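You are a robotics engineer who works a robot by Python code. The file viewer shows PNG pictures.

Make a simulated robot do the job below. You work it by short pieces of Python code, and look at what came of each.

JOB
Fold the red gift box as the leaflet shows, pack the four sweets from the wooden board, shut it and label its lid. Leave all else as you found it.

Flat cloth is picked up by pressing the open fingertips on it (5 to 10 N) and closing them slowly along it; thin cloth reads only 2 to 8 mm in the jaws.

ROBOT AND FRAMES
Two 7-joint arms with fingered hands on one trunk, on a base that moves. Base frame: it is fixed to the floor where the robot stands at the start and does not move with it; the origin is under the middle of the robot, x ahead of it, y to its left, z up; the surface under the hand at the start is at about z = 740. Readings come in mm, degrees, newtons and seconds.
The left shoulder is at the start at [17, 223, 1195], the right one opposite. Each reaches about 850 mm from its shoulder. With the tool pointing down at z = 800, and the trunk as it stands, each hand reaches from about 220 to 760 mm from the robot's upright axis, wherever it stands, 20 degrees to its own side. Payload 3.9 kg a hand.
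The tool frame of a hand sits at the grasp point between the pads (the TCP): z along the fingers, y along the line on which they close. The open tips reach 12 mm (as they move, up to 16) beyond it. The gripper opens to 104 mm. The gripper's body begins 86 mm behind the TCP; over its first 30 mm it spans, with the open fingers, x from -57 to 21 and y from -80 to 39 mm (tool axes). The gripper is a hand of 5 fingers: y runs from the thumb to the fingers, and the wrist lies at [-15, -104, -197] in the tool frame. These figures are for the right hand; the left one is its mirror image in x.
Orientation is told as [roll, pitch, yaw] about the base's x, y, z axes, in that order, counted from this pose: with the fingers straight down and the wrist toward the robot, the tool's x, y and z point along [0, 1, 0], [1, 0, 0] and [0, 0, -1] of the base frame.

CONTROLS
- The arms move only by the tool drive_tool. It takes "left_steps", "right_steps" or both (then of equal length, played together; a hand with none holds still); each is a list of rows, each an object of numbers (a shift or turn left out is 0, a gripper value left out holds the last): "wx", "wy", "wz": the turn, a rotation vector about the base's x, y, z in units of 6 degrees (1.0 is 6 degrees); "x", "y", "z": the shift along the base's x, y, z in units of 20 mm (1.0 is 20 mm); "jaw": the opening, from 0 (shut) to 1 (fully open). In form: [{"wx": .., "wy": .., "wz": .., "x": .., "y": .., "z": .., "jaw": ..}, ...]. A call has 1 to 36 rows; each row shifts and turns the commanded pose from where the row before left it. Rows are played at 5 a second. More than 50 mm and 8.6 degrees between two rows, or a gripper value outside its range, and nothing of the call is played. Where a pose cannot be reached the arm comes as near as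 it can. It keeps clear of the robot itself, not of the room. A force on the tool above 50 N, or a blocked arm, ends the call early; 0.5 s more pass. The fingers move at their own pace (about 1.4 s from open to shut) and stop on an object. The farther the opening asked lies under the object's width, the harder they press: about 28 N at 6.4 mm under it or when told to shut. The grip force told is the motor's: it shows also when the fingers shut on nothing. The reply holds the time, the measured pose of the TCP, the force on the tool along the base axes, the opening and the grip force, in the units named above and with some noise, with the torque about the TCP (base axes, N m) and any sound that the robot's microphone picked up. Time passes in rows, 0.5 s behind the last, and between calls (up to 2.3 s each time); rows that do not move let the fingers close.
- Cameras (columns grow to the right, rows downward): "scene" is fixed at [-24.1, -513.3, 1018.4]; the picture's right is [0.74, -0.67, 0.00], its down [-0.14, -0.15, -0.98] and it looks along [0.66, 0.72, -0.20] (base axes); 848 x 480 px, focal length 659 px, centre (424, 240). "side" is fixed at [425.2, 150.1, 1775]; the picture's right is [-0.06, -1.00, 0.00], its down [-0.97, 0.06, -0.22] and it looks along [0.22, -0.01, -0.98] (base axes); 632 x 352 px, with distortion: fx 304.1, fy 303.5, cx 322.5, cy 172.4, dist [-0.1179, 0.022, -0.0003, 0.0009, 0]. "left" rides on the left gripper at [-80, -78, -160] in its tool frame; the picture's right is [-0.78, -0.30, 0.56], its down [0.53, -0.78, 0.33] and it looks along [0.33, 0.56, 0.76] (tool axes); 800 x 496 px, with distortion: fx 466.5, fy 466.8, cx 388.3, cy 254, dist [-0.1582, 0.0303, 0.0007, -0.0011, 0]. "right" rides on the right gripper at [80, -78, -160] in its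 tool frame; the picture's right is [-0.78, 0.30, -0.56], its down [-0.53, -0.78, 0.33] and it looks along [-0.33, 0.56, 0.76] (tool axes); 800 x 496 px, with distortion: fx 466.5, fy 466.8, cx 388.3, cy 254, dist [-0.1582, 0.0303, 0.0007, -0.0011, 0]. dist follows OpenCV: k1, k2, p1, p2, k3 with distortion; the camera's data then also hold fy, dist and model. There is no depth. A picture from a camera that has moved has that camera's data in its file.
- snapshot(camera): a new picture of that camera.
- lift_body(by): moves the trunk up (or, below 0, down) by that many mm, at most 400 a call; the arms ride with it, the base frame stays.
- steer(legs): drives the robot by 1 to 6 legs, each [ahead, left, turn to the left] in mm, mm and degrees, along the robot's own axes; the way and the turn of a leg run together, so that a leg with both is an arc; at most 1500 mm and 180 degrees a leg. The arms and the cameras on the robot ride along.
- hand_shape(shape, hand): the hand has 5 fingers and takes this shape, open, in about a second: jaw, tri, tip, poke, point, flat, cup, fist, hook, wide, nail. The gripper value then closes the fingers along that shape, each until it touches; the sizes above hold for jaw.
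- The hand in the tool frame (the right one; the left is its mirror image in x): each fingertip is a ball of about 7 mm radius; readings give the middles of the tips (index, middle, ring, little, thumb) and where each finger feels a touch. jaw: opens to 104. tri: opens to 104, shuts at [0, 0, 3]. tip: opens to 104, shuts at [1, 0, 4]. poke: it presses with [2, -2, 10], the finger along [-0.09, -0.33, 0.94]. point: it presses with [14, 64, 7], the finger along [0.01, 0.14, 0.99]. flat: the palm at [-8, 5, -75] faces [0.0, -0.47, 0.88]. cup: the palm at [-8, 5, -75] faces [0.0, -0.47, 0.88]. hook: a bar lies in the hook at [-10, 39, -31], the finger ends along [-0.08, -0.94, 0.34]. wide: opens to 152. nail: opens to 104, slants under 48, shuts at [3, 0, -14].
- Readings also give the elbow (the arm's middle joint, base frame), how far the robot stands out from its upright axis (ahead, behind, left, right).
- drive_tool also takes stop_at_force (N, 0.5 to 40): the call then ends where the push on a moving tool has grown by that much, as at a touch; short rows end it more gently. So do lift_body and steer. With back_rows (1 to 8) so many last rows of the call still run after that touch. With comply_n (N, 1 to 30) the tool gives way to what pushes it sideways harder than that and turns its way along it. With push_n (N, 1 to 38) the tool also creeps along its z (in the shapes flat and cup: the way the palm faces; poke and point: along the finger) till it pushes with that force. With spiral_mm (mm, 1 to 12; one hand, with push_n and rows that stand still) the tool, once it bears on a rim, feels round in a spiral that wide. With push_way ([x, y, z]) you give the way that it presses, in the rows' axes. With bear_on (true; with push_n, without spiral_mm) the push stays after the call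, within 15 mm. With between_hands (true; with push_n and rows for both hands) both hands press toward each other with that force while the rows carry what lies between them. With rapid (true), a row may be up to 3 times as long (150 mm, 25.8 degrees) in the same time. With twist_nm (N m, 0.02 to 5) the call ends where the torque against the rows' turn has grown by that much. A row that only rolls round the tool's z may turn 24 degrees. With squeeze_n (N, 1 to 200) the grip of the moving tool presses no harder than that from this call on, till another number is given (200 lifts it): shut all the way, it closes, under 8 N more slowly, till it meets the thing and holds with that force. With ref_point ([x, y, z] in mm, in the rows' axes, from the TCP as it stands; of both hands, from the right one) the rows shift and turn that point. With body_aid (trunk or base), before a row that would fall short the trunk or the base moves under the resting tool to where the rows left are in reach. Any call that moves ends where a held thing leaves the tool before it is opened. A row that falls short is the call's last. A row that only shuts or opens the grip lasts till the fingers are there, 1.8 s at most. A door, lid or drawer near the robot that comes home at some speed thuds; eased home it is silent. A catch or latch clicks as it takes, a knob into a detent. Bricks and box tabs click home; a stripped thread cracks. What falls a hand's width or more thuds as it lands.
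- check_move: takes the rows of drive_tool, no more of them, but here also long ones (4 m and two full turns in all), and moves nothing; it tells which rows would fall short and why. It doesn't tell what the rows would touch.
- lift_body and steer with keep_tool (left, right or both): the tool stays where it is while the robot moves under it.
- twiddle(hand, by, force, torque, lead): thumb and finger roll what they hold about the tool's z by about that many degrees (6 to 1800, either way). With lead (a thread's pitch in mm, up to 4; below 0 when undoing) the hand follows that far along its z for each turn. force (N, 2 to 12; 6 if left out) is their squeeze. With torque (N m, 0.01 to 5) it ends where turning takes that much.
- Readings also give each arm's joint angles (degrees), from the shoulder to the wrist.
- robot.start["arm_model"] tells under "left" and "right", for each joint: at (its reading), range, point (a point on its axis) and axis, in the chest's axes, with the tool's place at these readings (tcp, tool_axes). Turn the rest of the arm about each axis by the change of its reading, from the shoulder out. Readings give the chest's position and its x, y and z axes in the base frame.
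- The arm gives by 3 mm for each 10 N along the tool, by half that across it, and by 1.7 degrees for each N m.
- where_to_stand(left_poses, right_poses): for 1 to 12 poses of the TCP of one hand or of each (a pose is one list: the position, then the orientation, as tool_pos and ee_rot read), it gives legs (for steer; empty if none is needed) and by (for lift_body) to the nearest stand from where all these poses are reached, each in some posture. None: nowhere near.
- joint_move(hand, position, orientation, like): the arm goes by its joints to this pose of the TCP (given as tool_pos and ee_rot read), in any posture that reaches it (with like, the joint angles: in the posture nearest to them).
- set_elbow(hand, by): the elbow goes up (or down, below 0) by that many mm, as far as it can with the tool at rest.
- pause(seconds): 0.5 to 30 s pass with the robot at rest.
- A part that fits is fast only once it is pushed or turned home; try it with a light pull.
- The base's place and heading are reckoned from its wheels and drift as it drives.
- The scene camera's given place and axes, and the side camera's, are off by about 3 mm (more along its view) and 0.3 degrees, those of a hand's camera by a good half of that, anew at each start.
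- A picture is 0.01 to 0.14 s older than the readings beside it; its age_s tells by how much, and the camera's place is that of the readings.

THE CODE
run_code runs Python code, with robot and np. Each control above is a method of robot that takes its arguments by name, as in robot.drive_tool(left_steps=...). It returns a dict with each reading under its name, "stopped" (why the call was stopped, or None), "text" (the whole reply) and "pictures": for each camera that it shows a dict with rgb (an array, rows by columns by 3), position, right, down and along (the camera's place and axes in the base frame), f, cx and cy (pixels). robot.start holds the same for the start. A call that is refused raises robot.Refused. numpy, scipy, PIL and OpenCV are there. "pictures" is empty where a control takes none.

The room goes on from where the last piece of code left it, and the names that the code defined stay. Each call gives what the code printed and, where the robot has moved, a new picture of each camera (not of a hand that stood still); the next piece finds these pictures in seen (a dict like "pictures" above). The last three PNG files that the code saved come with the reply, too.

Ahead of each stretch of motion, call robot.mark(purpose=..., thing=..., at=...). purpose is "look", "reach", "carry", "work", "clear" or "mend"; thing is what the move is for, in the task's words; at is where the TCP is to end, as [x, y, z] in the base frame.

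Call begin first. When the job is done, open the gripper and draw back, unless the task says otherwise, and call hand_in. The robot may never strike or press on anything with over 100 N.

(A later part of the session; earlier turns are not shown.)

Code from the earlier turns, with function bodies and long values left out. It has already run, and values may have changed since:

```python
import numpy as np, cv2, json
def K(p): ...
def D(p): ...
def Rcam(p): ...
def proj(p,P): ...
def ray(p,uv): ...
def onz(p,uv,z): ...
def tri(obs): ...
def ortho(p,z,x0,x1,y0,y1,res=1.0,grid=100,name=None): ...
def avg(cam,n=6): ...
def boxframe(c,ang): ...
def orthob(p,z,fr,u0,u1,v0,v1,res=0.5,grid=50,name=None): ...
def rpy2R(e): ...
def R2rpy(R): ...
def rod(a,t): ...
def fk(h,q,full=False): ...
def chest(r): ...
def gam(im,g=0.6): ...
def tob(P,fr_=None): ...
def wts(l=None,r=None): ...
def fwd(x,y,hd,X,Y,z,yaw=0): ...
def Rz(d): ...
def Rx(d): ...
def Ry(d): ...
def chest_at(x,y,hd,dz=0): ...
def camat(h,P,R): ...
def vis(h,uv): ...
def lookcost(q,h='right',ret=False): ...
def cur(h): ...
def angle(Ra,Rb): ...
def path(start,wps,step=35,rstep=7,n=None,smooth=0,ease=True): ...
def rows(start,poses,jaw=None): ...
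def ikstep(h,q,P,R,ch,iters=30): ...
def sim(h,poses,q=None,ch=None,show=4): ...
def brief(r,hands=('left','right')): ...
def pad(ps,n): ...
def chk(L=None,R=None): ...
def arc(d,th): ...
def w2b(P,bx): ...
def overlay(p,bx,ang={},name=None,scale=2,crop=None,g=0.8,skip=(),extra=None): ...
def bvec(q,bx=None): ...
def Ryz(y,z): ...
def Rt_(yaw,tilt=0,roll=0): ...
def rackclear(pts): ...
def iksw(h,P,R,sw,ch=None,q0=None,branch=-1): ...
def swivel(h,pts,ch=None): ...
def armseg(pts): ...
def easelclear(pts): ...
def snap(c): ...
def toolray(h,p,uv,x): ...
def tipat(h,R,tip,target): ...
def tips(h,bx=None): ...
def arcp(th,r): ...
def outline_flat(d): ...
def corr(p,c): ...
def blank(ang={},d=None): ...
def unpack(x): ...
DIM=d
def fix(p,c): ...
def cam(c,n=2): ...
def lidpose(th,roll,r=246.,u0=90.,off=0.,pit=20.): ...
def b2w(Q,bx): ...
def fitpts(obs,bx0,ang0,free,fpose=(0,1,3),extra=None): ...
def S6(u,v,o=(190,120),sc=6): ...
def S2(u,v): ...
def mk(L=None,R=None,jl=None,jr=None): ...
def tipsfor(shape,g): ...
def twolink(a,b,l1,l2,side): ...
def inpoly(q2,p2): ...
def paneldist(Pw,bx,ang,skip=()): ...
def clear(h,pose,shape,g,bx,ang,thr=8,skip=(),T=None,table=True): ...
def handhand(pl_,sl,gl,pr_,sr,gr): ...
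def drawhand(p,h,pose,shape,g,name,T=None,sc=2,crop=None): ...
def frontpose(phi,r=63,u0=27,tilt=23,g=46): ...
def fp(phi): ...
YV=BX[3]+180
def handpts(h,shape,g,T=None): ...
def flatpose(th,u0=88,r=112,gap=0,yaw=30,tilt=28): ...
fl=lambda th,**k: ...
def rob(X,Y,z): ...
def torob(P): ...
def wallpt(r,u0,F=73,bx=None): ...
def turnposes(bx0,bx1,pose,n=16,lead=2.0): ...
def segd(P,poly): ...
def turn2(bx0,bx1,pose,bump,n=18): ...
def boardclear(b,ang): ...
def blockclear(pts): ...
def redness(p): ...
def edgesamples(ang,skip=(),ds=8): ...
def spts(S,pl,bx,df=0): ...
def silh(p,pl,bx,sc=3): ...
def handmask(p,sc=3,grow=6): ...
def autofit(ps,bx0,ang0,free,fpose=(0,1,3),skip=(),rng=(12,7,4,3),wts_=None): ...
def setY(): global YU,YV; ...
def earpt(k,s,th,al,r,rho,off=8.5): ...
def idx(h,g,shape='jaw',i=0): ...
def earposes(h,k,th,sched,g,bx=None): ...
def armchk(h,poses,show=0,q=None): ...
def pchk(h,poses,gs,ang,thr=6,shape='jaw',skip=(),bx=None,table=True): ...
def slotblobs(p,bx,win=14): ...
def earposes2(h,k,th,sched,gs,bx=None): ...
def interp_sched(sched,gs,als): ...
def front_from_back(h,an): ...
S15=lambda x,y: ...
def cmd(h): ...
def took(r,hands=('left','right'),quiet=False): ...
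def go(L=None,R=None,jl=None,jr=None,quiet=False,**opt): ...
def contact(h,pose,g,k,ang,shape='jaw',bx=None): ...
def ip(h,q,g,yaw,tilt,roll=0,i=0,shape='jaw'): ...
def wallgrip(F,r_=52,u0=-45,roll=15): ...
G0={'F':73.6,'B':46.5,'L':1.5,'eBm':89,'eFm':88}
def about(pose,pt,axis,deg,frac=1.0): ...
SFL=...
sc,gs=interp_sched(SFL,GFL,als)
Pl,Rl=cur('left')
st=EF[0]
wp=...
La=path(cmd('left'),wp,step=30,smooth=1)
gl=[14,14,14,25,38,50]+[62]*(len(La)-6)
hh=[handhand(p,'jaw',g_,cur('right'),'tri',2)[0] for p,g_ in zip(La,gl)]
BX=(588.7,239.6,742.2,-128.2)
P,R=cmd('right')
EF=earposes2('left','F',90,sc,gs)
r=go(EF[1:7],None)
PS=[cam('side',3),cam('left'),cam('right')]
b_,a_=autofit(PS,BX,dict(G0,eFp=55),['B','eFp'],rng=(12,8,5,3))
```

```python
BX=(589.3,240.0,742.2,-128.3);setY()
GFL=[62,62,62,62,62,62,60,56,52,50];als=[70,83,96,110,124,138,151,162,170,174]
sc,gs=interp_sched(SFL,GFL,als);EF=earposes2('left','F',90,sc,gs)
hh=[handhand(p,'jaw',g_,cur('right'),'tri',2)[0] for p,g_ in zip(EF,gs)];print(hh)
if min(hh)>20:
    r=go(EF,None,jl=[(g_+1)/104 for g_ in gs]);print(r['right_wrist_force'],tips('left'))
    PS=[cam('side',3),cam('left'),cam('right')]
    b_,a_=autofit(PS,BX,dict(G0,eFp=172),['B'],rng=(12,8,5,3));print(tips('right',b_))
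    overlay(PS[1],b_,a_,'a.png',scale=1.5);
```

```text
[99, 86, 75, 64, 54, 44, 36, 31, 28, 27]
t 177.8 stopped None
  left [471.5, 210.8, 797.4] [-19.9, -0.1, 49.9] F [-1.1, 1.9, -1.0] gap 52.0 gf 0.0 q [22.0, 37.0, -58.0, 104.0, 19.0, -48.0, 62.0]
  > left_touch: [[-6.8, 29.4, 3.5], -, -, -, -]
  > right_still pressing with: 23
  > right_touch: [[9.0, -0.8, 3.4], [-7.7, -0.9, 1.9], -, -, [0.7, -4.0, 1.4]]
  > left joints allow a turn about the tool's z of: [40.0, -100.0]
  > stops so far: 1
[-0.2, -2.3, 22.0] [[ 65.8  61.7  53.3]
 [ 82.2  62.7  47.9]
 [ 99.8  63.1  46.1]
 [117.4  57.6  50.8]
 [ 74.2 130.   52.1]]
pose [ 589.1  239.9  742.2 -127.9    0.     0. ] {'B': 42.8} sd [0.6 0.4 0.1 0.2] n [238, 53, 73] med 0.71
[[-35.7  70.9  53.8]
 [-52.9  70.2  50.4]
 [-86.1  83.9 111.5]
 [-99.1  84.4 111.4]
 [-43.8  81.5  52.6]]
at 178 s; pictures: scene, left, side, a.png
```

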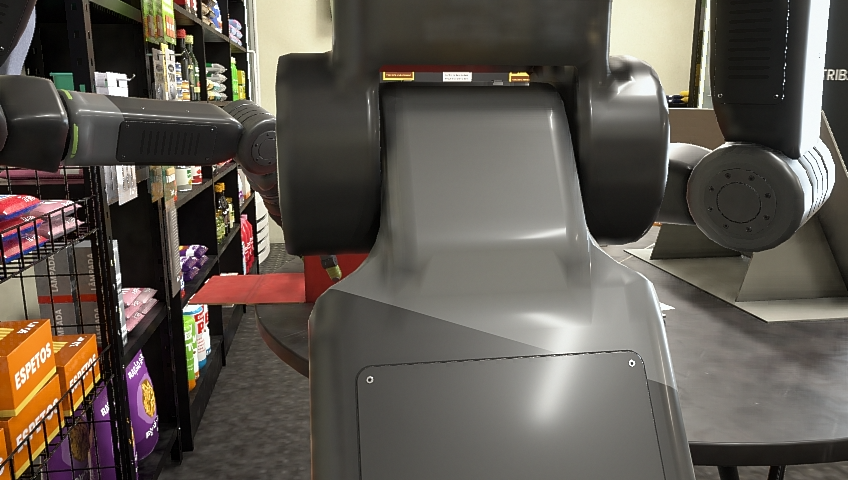

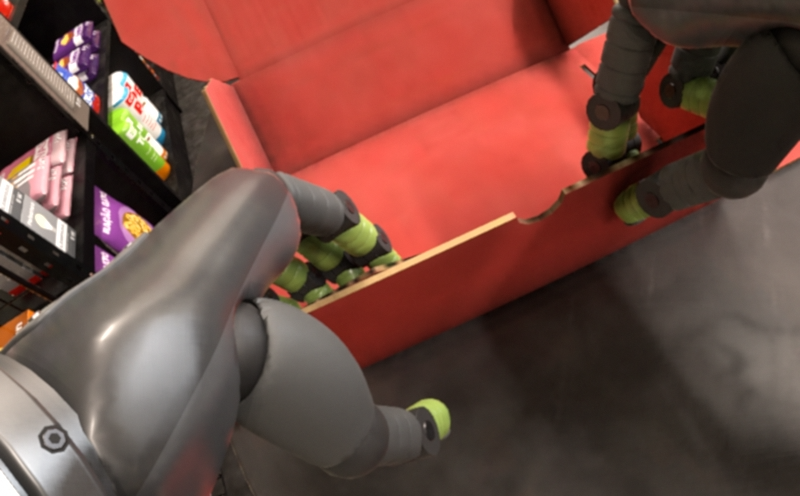

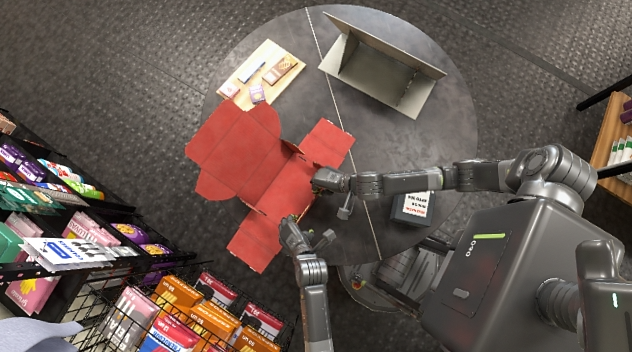

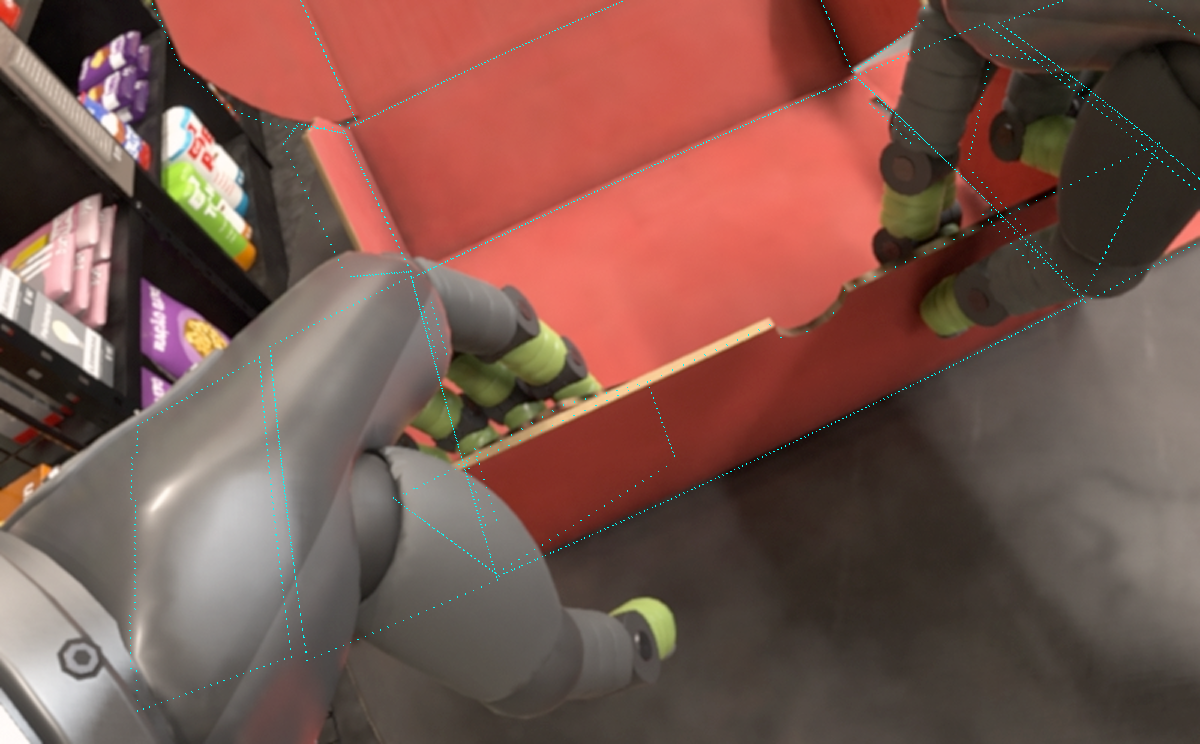

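```python
BX=(589.0,239.8,742.2,-128.1);setY();G0.update(F=90,B=43,L=0,eBp=87,eFp=86)
def sidept(s,S,T,d,v,off=9.0,I=None):
    """point on the outer face of the inner wall, d from the top crease; T total bend of the two strip creases"""
    a=np.radians(S);b=np.radians(S+T);hinge=np.array([s*DIM['a'],v,0]);top=hinge+np.array([s*np.cos(a),0,np.sin(a)])*DIM['ho']
    return top+np.array([s*np.cos(b),0,np.sin(b)])*d+np.array([s*np.sin(b),0,-np.cos(b)])*off
def thp(h,q,g,yaw,tilt,roll=0,shape='jaw'): return ip(h,q,g,yaw,tilt,roll,4,shape)
RS=[(-2,0,48,52,20,35),(5,0,48,52,20,35),(14,0,48,51,23,35),(24,0,49,50,27,35),(35,0,50,48,32,35),(46,0,51,46,38,35),(57,0,52,44,44,35),(68,0,54,42,50,35),(79,0,56,40,55,35),(90,0,58,38,60,35),(90,12,58,38,60,33),(90,25,58,38,60,31),(90,38,58,38,60,29),(90,50,58,38,60,27)]
PR=[thp('left',sidept(1,S,T,d,v),60,y_,t_) for S,T,d,v,y_,t_ in RS]
for (S,T,*_),p in zip(RS,PR):
    an=dict(G0,Sp=max(S,0),Tp=T);print(S,T,w2b(p[0],BX).round(),contact('left',p,60,'Ip',an),clear('left',p,'jaw',60,BX,an,thr=14)[:4],handhand(p,'jaw',60,cur('right'),'tri',2))
rel=earposes2('left','F',90,*interp_sched(SFL,GFL,[158,138,116,96]))
wp=[ip('left',[165,30,52],62,10,12,10),thp('left',[225,112,14],60,18,28,3),thp('left',[249,104,-12],60,20,35)]
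La=rel+path(rel[-1],wp,step=28,smooth=1,ease=False);La+=path(La[-1],[PR[0]],step=20,ease=False)
pchk('left',La[4:],60,G0,thr=10);armchk('left',La+PR,4);chk(La+PR,None);print(len(La))
```

```text
-2 0 [238.  25.  10.] (-8.6, 'th', 66, 44, -1) [(-9, 'th', 'Ip')] (217, 'cam', 'cam')
5 0 [239.  25.  26.] (-8.4, 'th', 61, 44, -1) [(-8, 'th', 'Ip')] (211, 'cam', 'cam')
14 0 [236.  24.  46.] (-8.3, 'th', 65, 48, 2) [(-8, 'th', 'Ip')] (208, 'cam', 'cam')
24 0 [229.  24.  68.] (-10.0, 'th', 63, 52, 0) [(-10, 'th', 'Ip')] (207, 'cam', 'cam')
35 0 [217.  23.  91.] (-10.0, 'th', 65, 59, 0) [(-10, 'th', 'Ip')] (205, 'cam', 'cam')
46 0 [200.  23. 112.] (-10.8, 'th', 68, 72, -1) [(-11, 'th', 'Ip')] (204, 'cam', 'cam')
57 0 [180.  23. 129.] (-4.2, 'th', 67, 81, -6) [(-4, 'th', 'Ip')] (193, 'f0', 'f0')
68 0 [157.  23. 144.] (0.4, 'th', 42, 48, -9) [(0, 'th', 'Ip')] (172, 'f0', 'f0')
79 0 [132.  23. 155.] (0.4, 'th', 40, 49, -9) [(0, 'th', 'Ip')] (148, 'f0', 'palm')
90 0 [104.  23. 162.] (0.4, 'th', 38, 52, -9) [(0, 'th', 'Ip')] (122, 'f0', 'palm')
90 12 [ 91.  23. 161.] (0.4, 'th', 38, 51, -9) [(0, 'th', 'Ip')] (110, 'f0', 'palm')
90 25 [ 78.  23. 158.] (0.4, 'th', 38, 52, -9) [(0, 'th', 'Ip')] (96, 'f0', 'palm')
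90 38 [ 65.  22. 152.] (0.4, 'th', 38, 52, -9) [(0, 'th', 'Ip')] (83, 'f0', 'palm')
90 50 [ 54.  22. 144.] (0.4, 'th', 38, 52, -9) [(0, 'th', 'Ip')] (71, 'f0', 'f0')
  left 6 [239.  59.  11.] [(9, 'th', 'Ip')]
  left 7 [238.  42.  11.] [(-3, 'th', 'Ip')]
  left 8 [238.  25.  10.] [(-9, 'th', 'Ip')]
left 0 [ 24.  37. -58. 101.  21. -46.  60.] err 0 0 elbow [  47.  157. 1023.]
left 4 [ 23.  45. -58.  98.  18. -33.  54.] err 0 0 elbow [   9.  165. 1047.]
left 8 [ -1.  42. -34.  91. -15.  -2.  55.] err 0 0 elbow [ -36.   84. 1016.]
left 12 [  6.  34. -30.  74. -20.  10.  53.] err 0 0 elbow [ 13.  90. 992.]
left 16 [ 12.  46. -41.  84. -17.   8.  61.] err 0 0 elbow [ -19.  133. 1036.]
left 20 [ 40.  54. -70.  89. -21.  18.  75.] err 0 0 elbow [  -0.  210. 1109.]
left 24 [ 56.  47. -87.  89. -29.  17.  88.] err 0 0 elbow [  56.  245. 1134.]
left 26 [ 62.  43. -96.  89. -31.  11.  94.] err 0 0 elbow [  85.  257. 1147.]
left err 0.1 rack 94 easel 660 block 347 qend [ 62.  43. -96.  89. -31.  11.  94.] elbow [ 231.  430. 1147.]
check: every row is in reach
left fingertips at the last pose, as now bent (base frame): [[564.0, 245.0, 897.0], [565.0, 261.0, 897.0], [566.0, 279.0, 900.0], [565.0, 294.0, 913.0], [504.0, 259.0, 868.0]]
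13
at 178 s; pictures: scene, side
```

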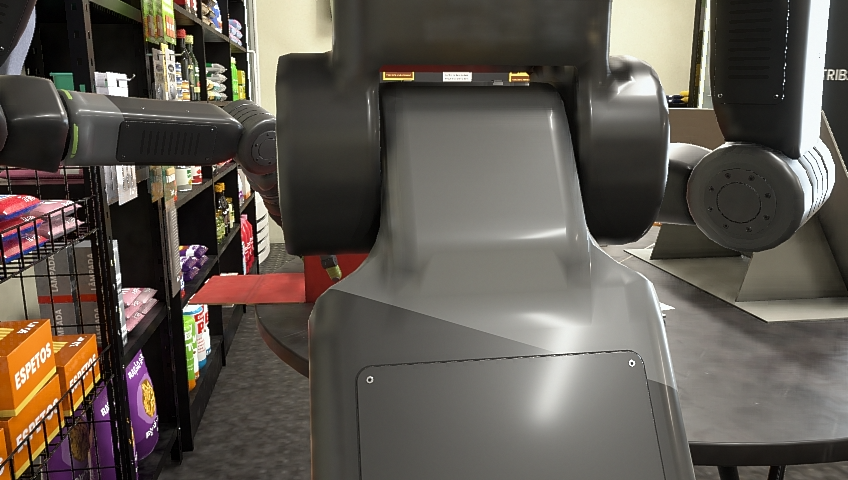

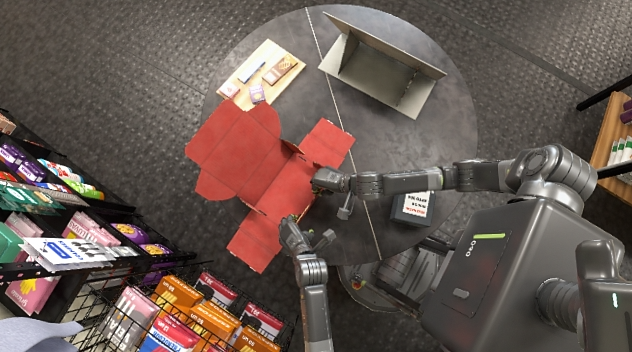

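```python
RS=[(-7,0,48,52,18,42),(0,0,48,52,18,42),(9,0,47,51,19,42),(19,0,46,50,21,42),(30,0,46,48,24,41),(41,0,46,46,28,40),(52,0,48,44,33,39),(63,0,51,42,39,38),(73,0,54,41,45,37),(81,0,56,40,50,36),(86,0,58,40,53,35)]
PR=[thp('left',sidept(1,S,T,d,v),60,y_,t_) for S,T,d,v,y_,t_ in RS]
for (S,T,*_),p in zip(RS,PR):
    an=dict(G0,Sp=max(S,0),Tp=T);print(S,T,contact('left',p,60,'Ip',an),clear('left',p,'jaw',60,BX,an,thr=14)[1:4])
wp=[ip('left',[165,30,52],62,10,12,10),thp('left',[225,112,8],60,16,32,3),thp('left',[248,100,-22],60,18,42)]
La=rel+path(rel[-1],wp,step=28,smooth=1,ease=False);La+=path(La[-1],[PR[0]],step=20,ease=False)
pchk('left',La[4:],60,G0,thr=10);o=armchk('left',La+PR);chk(La+PR,None)
if min(rackclear(x[3]) for x in o)>98:
    robot.mark(purpose='reach',thing='left side wall of the red gift box',at=PR[0][0].round().tolist())
    r=go(La,None,jl=[55/104,58/104]+[61/104]*(len(La)-2))
    PS=[cam('side',3),cam('left'),cam('right')]
    b_,a_=autofit(PS,BX,G0,['B','eBp','eFp'],rng=(8,5,3));print(tips('left',b_))
    overlay(PS[1],b_,a_,'a.png',scale=1.5);
```

```text
-7 0 (-5.0, 'th', 80, 45, -2) []
0 0 (-8.8, 'th', 67, 45, 1) []
9 0 (-9.4, 'th', 66, 46, 1) []
19 0 (-9.4, 'th', 65, 47, -1) []
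30 0 (-10.5, 'th', 67, 52, 0) []
41 0 (-9.4, 'th', 69, 58, -2) []
52 0 (-10.6, 'th', 71, 73, -1) [(13, 'thbase', 'Ip')]
63 0 (-2.2, 'th', 67, 79, -9) []
73 0 (0.4, 'th', 41, 47, -9) []
81 0 (0.4, 'th', 40, 49, -9) []
86 0 (0.4, 'th', 40, 52, -9) []
  left 8 [239.  43.   3.] [(6, 'th', 'Ip')]
  left 9 [238.  27.   2.] [(-5, 'th', 'Ip')]
left err 0.1 rack 107 easel 660 block 347 qend [ 44.  51. -73.  92. -28.  16.  84.] elbow [ 164.  466. 1112.]
check: every row is in reach
left fingertips at the last pose, as now bent (base frame): [[514.0, 286.0, 919.0], [513.0, 303.0, 918.0], [511.0, 320.0, 922.0], [507.0, 335.0, 933.0], [458.0, 293.0, 881.0]]
t 181.1 stopped None
  left [384.0, 364.8, 745.6] [0.1, -41.9, 33.9] F [-0.6, 0.5, 0.0] gap 60.0 gf 0.0 q [1.0, 24.0, -17.0, 69.0, -26.0, 20.0, 47.0]
  > left_touch: [-, -, -, -, [1.8, -36.1, -29.0]]
  > right_still pressing with: 23
  > right_touch: [[9.3, -0.6, 3.8], [-8.1, -1.6, 2.4], -, -, [0.5, -3.8, 2.6]]
  > left joints allow a turn about the tool's z of: [260.0, -60.0]
  > stops so far: 1
pose [ 588.4  239.8  742.2 -128.1    0.     0. ] {'B': 42.7, 'eBp': 90.0, 'eFp': 86.0} sd [ 0.3  0.2  0.1  0.1  0.6 33.3] n [249, 87, 88] med 0.51
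[[222.8  -0.   24.8]
 [239.8  -4.4  25.7]
 [256.   -8.   29.6]
 [271.9  -6.   39. ]
 [246.2  53.6 -25.2]]
at 181 s; pictures: scene, left, side, a.png
```

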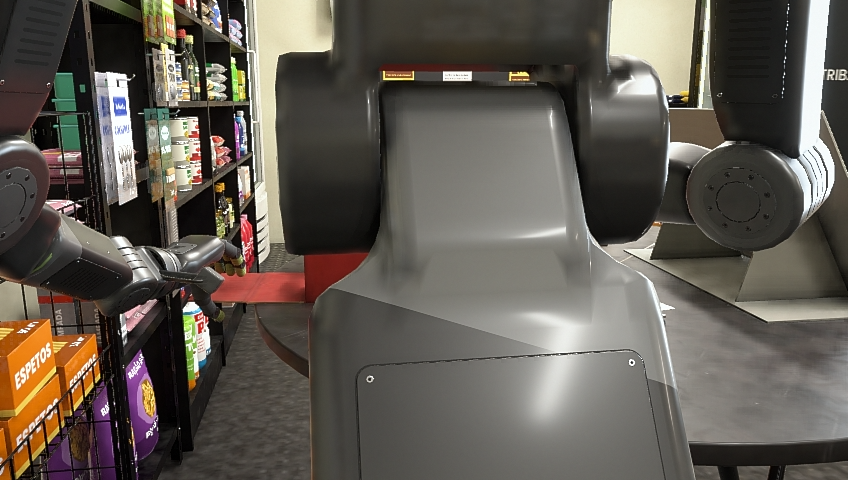

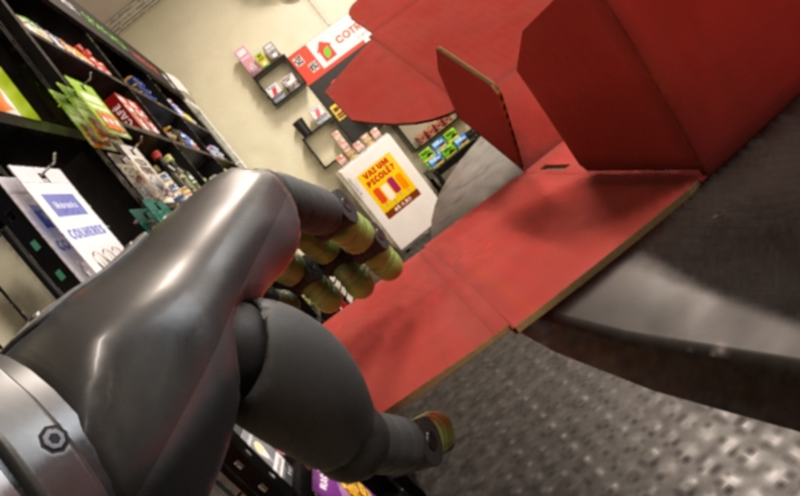

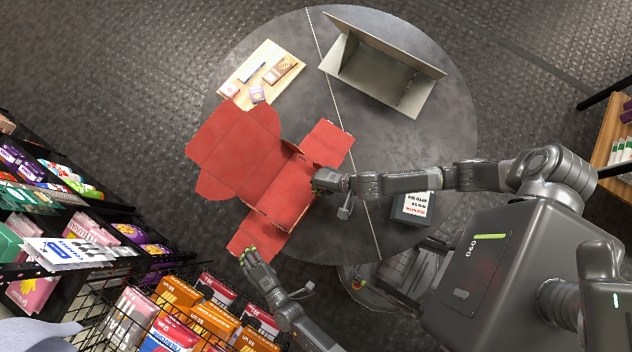

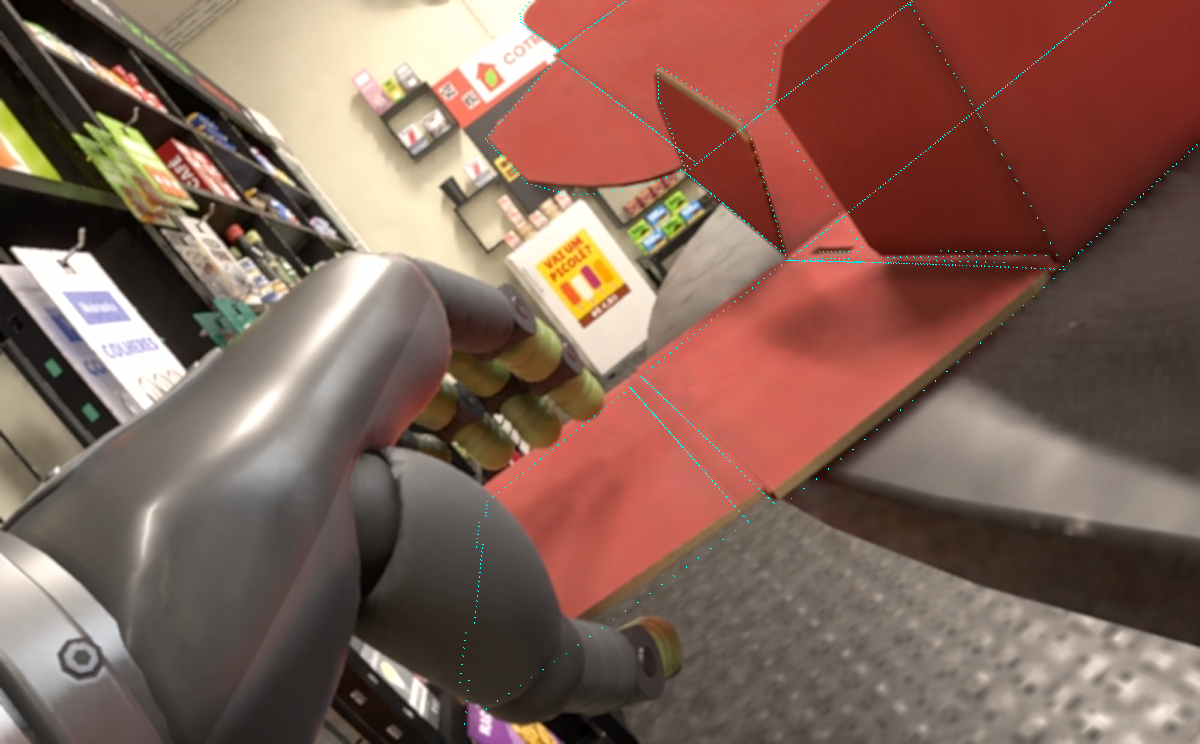

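```python
robot.mark(purpose='work',thing='left side wall of the red gift box',at=PR[-1][0].round().tolist())
La=path(cmd('left'),PR[1:],n=14)
r=go(La,None);print(r['right_wrist_force'])
PS=[cam('side',3),cam('left'),cam('right')]
b_,a_=autofit(PS,BX,dict(G0,Sp=84,Tp=3),['B','Sp','Tp'],rng=(12,8,5,3));print(tips('left',b_))
overlay(PS[1],b_,a_,'a.png',scale=1.5);overlay(PS[2],b_,a_,'b.png',scale=1.5);
```

```text
t 184.4 stopped None
  left [483.1, 292.8, 902.7] [0.5, -35.0, -1.2] F [-0.9, 1.1, 0.5] gap 61.6 gf 0.1 q [45.0, 52.0, -76.0, 92.0, -24.0, 14.0, 80.0]
  > left_touch: [-, -, -, -, [-4.3, -33.6, 6.9]]
  > right_still pressing with: 23
  > right_touch: [[8.8, -1.1, 3.7], [-8.7, -1.1, 1.8], -, -, [1.2, -4.0, 2.6]]
  > left joints allow a turn about the tool's z of: [260.0, -190.0]
  > stops so far: 1
[1.4, -0.9, 21.4]
pose [ 589.2  242.1  742.2 -128.4    0.     0. ] {'B': 43.5, 'Sp': 82.4, 'Tp': 11.3} sd [0.5 0.4 0.1 0.2 0.8 1.8] n [242, 113, 70] med 0.58
[[ 84.3  10.5 177.9]
 [ 95.7  -2.8 179.1]
 [106.6 -15.2 183.2]
 [119.9 -23.3 193.4]
 [137.6  44.3 136.8]]
at 184 s; pictures: scene, left, side, a.png, b.png
```

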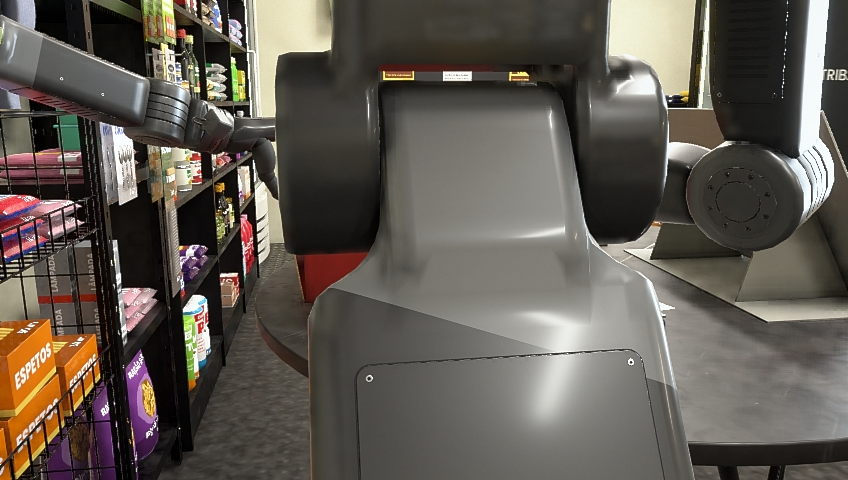

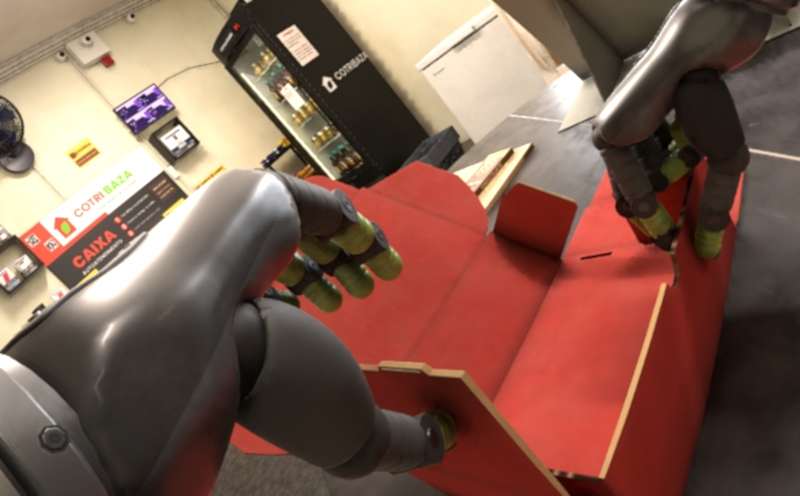

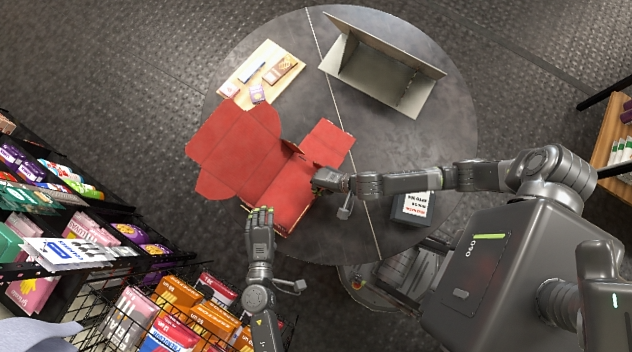

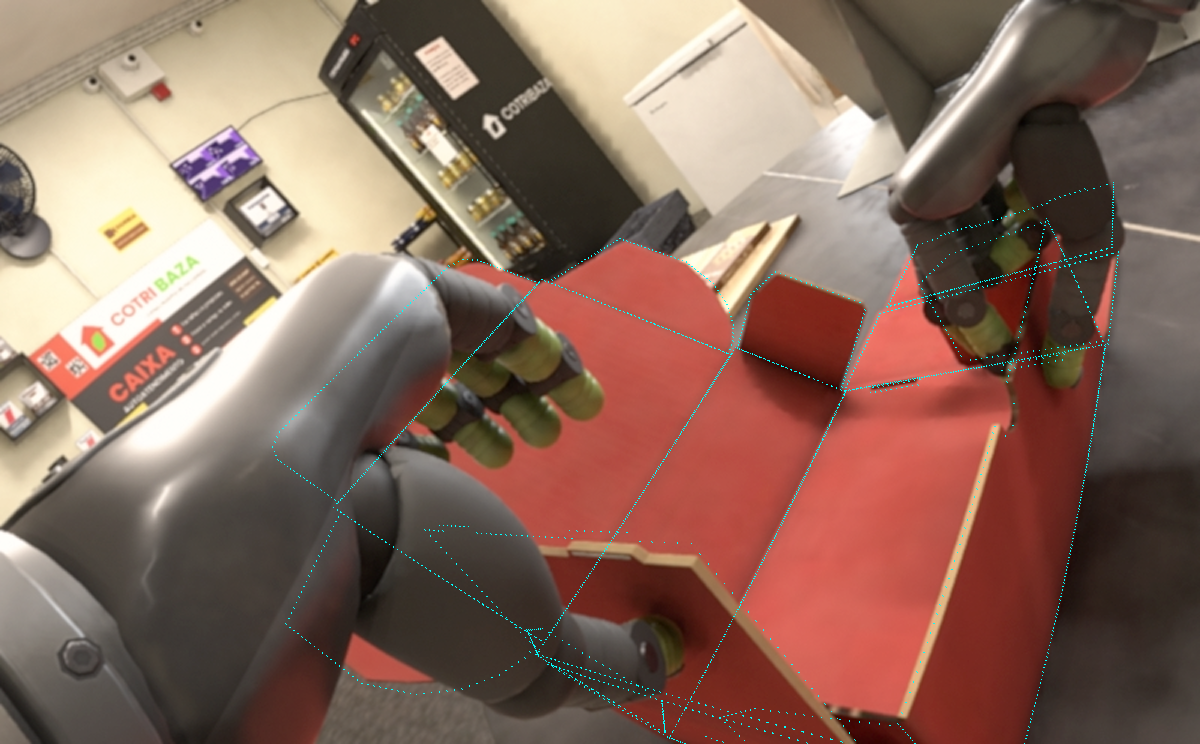

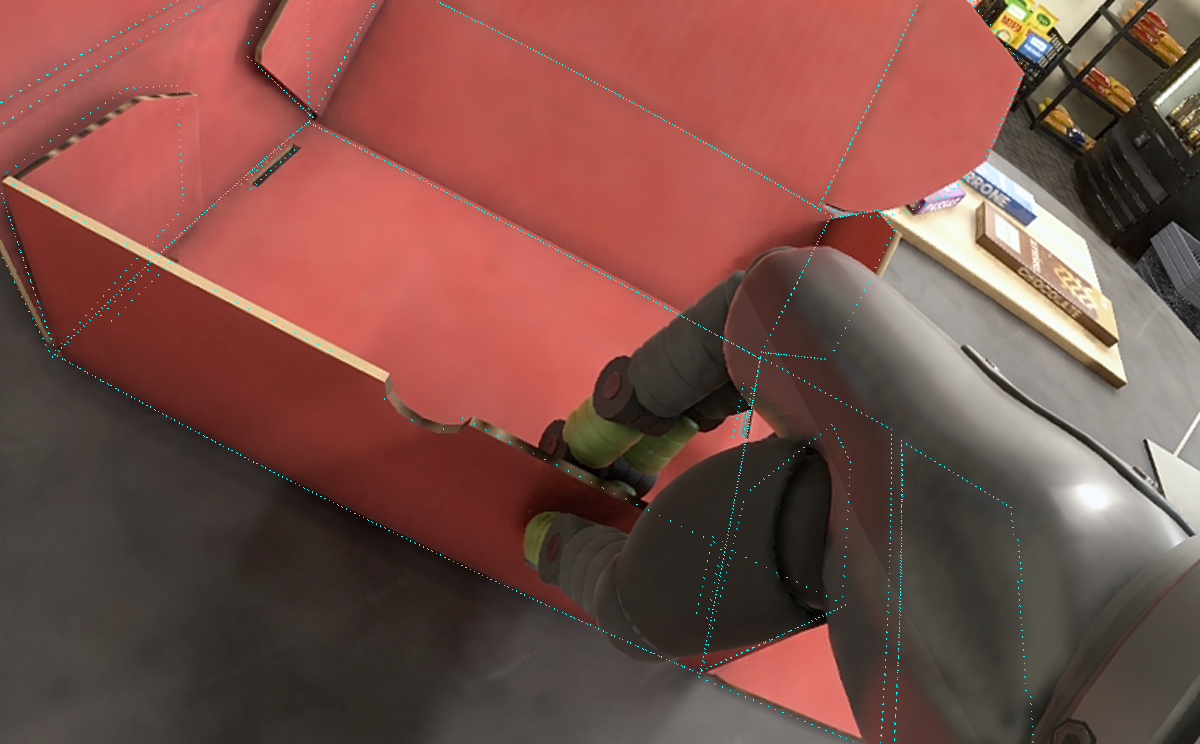

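```python
BX=(588.8,241.0,742.2,-128.3);setY()
RS=[(90,3,58,42,55,35),(90,14,58,41,56,33),(90,25,58,40,57,31),(90,36,58,39,58,29),(90,46,58,38,59,27),(90,55,58,38,60,26)]
PR=[thp('left',sidept(1,S,T,d,v),61,y_,t_) for S,T,d,v,y_,t_ in RS]
print([handhand(p,'jaw',60,cur('right'),'tri',2)[0] for p in PR]);armchk('left',PR)
robot.mark(purpose='work',thing='left inner wall of the red gift box',at=PR[-1][0].round().tolist())
r=go(PR,None,stop_at_force=9);print(r['right_wrist_force'])
PS=[cam('side',3),cam('left'),cam('right')]
b_,a_=autofit(PS,BX,dict(G0,Sp=90,Tp=50),['B'],rng=(8,5,3));print(tips('left',b_))
overlay(PS[1],b_,a_,'a.png',scale=1.5);overlay(PS[2],b_,a_,'b.png',scale=1.5);
```

```text
[124, 112, 100, 88, 78, 69]
left err 0.0 rack 124 easel 707 block 446 qend [ 64.  42. -99.  89. -29.  11.  94.] elbow [ 239.  426. 1151.]
t 187.8 stopped None
  left [536.3, 256.0, 881.0] [-0.5, -25.8, -8.1] F [-2.4, 1.5, 0.8] gap 59.8 gf 0.0 q [65.0, 42.0, -100.0, 88.0, -28.0, 11.0, 94.0]
  > left_touch: [-, -, -, -, [-1.9, -42.7, 10.7]]
  > right_still pressing with: 23
  > right_touch: [[9.4, -1.2, 4.0], [-8.0, -1.1, 1.5], -, -, [1.2, -4.4, 1.5]]
  > left joints allow a turn about the tool's z of: [270.0, -190.0]
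  > stops so far: 1
[2.0, -1.8, 22.5]
pose [ 589.7  242.4  742.2 -128.5    0.     0. ] {'B': 45.8} sd [0.2 0.2 0.1 0.3] n [248, 61, 120] med 0.52
[[ 16.2   9.4 150.7]
 [ 25.7  -5.3 151.7]
 [ 34.4 -19.4 155.7]
 [ 45.1 -30.1 166.5]
 [ 78.6  38.7 119.8]]
at 188 s; pictures: scene, left, side, a.png, b.png
```

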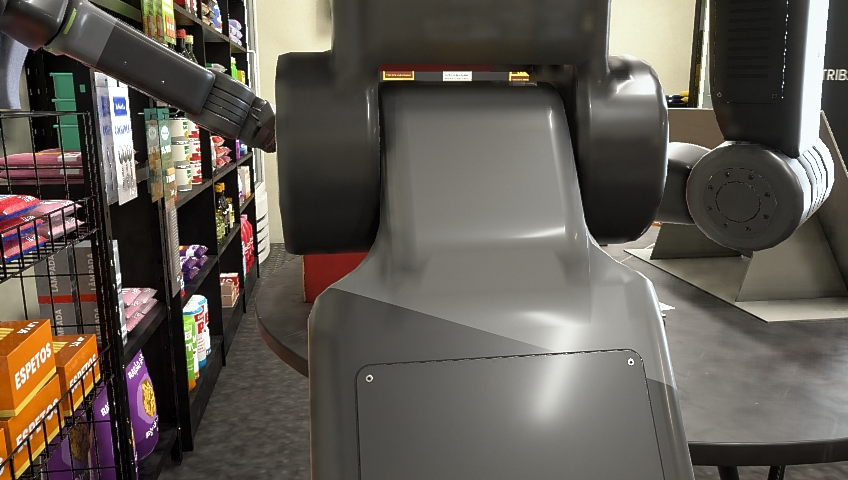

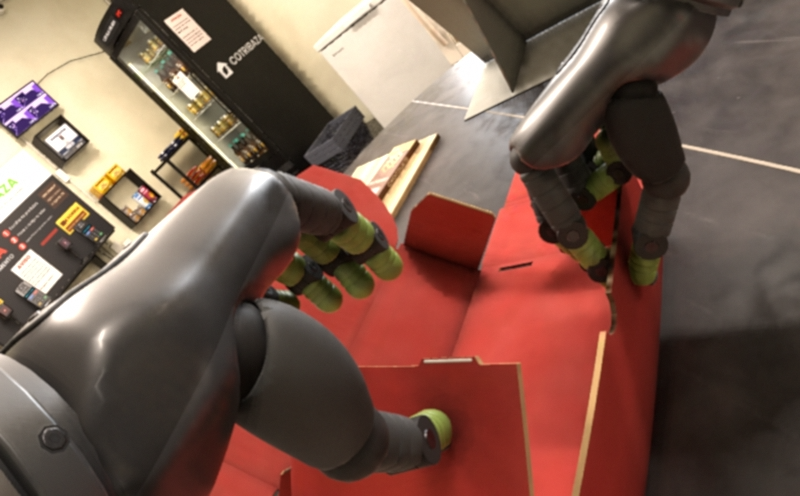

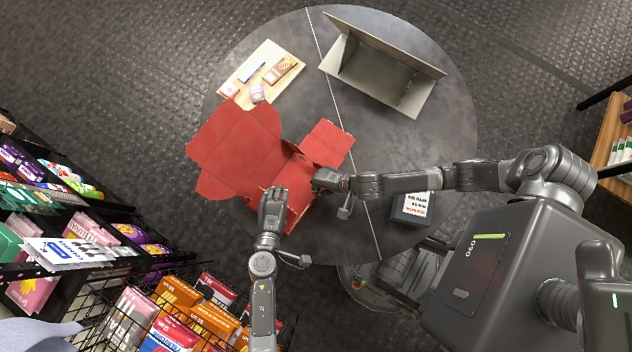

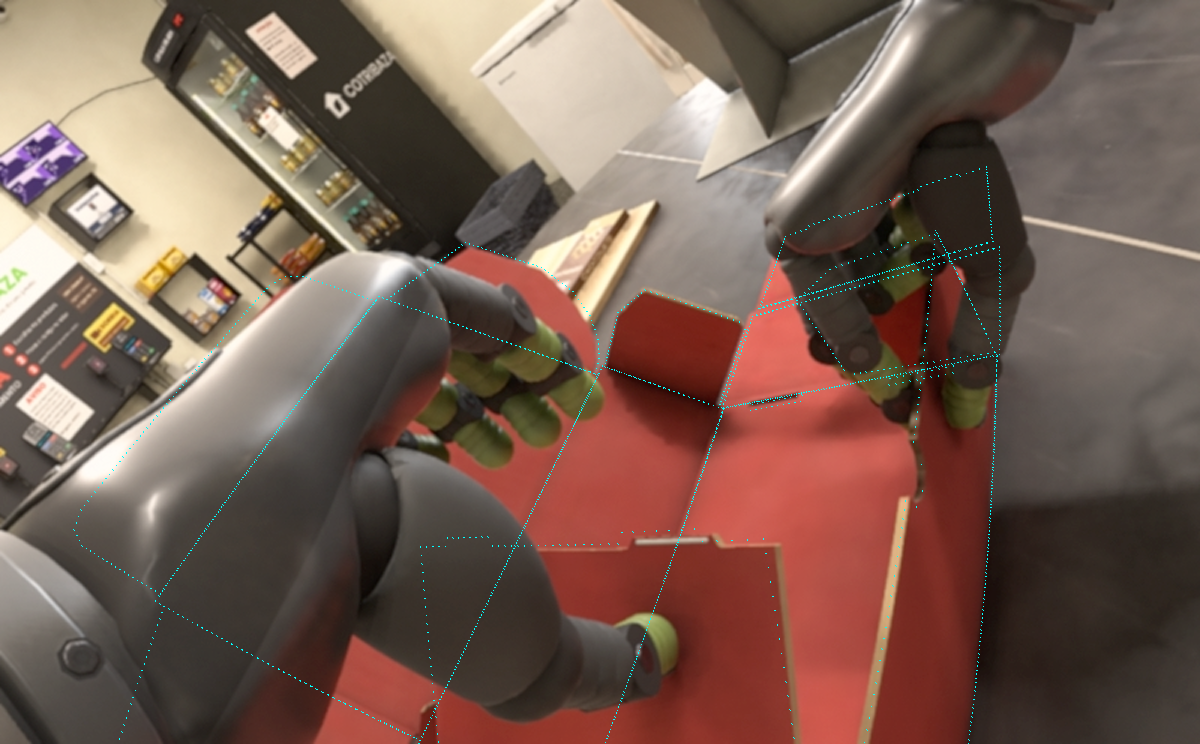

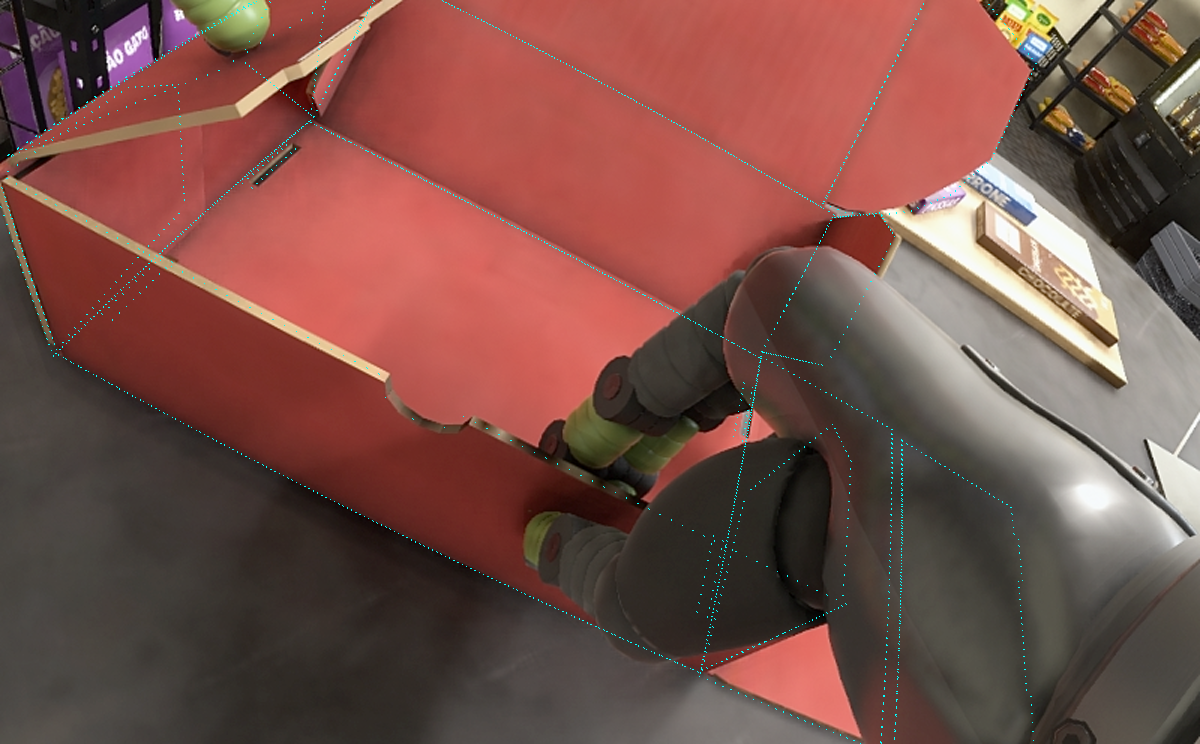

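```python
BX=(589.5,242.0,742.2,-128.5);setY();G0.update(B=46,eBp=107,eFp=90)
def fp(h,q,g,yaw,tilt,roll=0): return ip(h,q,g,yaw,tilt,roll,0)
back=[thp('left',sidept(1,S,T,d,v),61,y_,t_) for S,T,d,v,y_,t_ in [(90,40,58,38,60,27),(78,34,58,38,60,28),(62,30,59,38,58,28),(47,26,60,38,56,28)]]
wp=[fp('left',[196,14,160],62,56,28),fp('left',[226,12,140],62,56,30),fp('left',sidept(1,44,24,50,12,off=16),63,56,33)]
La=path(cmd('left'),back+wp,step=24,smooth=1)
FS=[(47,26,49,12,57,34),(58,29,49,12,61,36),(69,32,48,13,66,38),(80,35,48,14,71,40),(89,39,47,15,76,42),(90,52,47,16,80,44),(90,64,47,17,83,45),(90,76,47,17,85,46)]
gs=[64,68,72,76,78,76,72,66]
PF=[fp('left',sidept(1,S,T,d,v),g_,y_,t_) for (S,T,d,v,y_,t_),g_ in zip(FS,gs)]
pchk('left',La[-7:],62,dict(G0,Sp=47,Tp=26),thr=10)
for (S,T,*_),p,g_ in zip(FS,PF,gs):
    an=dict(G0,Sp=S,Tp=T);print(S,T,w2b(p[0]+p[1]@idx('left',g_,i=4),BX).round(),contact('left',p,g_,'Ip',an),contact('left',p,g_,'Sp',an),clear('left',p,'jaw',g_,BX,an,thr=8,skip=('Ip','Sp'))[:3],handhand(p,'jaw',g_,cur('right'),'tri',2))
o=armchk('left',La+PF,3);print([round(rackclear(x[3])) for x in o]);chk(La+PF,None)
```

```text
left 2 [232.  28. 139.] [(8, 'f0', 'Ip'), (10, 'f1', 'Ip')]
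  left 3 [247.  27. 128.] [(8, 'f0', 'Ip')]
47 26 [256.  43.  59.] (-4.1, 'f0', 15, 63, -5) (41.5, 'f0', 12, 128, 13) [] (230, 'f0', 'f0')
58 29 [236.  39.  68.] (0.7, 'f0', 12, 42, -9) (41.5, 'f0', 12, 127, 16) [] (209, 'f0', 'f0')
69 32 [214.  35.  71.] (0.7, 'f0', 13, 42, -9) (40.5, 'f0', 13, 125, 18) [] (185, 'f0', 'f0')
80 35 [190.  31.  68.] (0.7, 'f0', 14, 42, -9) (39.1, 'f1', -2, 125, 15) [] (159, 'f0', 'f0')
89 39 [169.  26.  61.] (0.7, 'f0', 15, 40, -9) (37.6, 'f1', -2, 122, 19) [] (137, 'f0', 'f0')
90 52 [155.  22.  54.] (0.7, 'f0', 16, 41, -9) (25.7, 'th', 22, 54, -34) [] (125, 'f0', 'f0')
90 64 [144.  19.  48.] (0.7, 'f0', 17, 41, -9) (15.2, 'th', 19, 48, -24) [] (117, 'f0', 'f0')
90 76 [134.  16.  43.] (0.6, 'f1', 0, 39, -9) (4.8, 'th', 16, 43, -13) [(6, 'th', 'eFp')] (112, 'f0', 'f0')
left 0 [ 64.  44. -97.  89. -28.  13.  92.] err 0 0 elbow [  82.  260. 1153.]
left 3 [ 59.  51. -90.  87. -26.  21.  87.] err 0 0 elbow [  40.  248. 1150.]
left 6 [ 53.  55. -84.  82. -23.  28.  81.] err 0 0 elbow [  12.  235. 1145.]
left 9 [ 49.  57. -78.  73. -18.  39.  73.] err 0 0 elbow [  -2.  226. 1139.]
left 12 [ 41.  50. -73.  61. -13.  45.  63.] err 0 0 elbow [  23.  216. 1099.]
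left 15 [ 45.  44. -75.  59. -15.  53.  63.] err 0 0 elbow [  55.  224. 1093.]
left 18 [ 49.  26. -76.  33. -17.  75.  58.] err 0 0 elbow [ 156.  219. 1070.]
left 20 [ 51.  13. -77.   9. -18.  89.  53.] err 5 1 elbow [ 228.  200. 1066.]
left err 4.5 rack 63 easel 721 block 443 qend [ 51.  13. -77.   9. -18.  89.  53.] elbow [ 263.  279. 1066.]
[165, 157, 150, 141, 132, 121, 113, 102, 88, 72, 64, 63, 66, 71, 81, 94, 111, 133, 159, 172, 180]
check: left hand would fall short: row 21 (row 21: the arm is stretched; short by 10.0 mm and 2.0 degrees; the last pose is in reach with the trunk moved by -100.0 mm; with body_aid the robot looks for a place from which the rows are in reach)
left fingertips at the last pose, as now bent (base frame): [[518.0, 278.0, 839.0], [527.0, 292.0, 839.0], [535.0, 307.0, 842.0], [537.0, 324.0, 852.0], [477.0, 313.0, 786.0]]
at 188 s; pictures: scene, side
```

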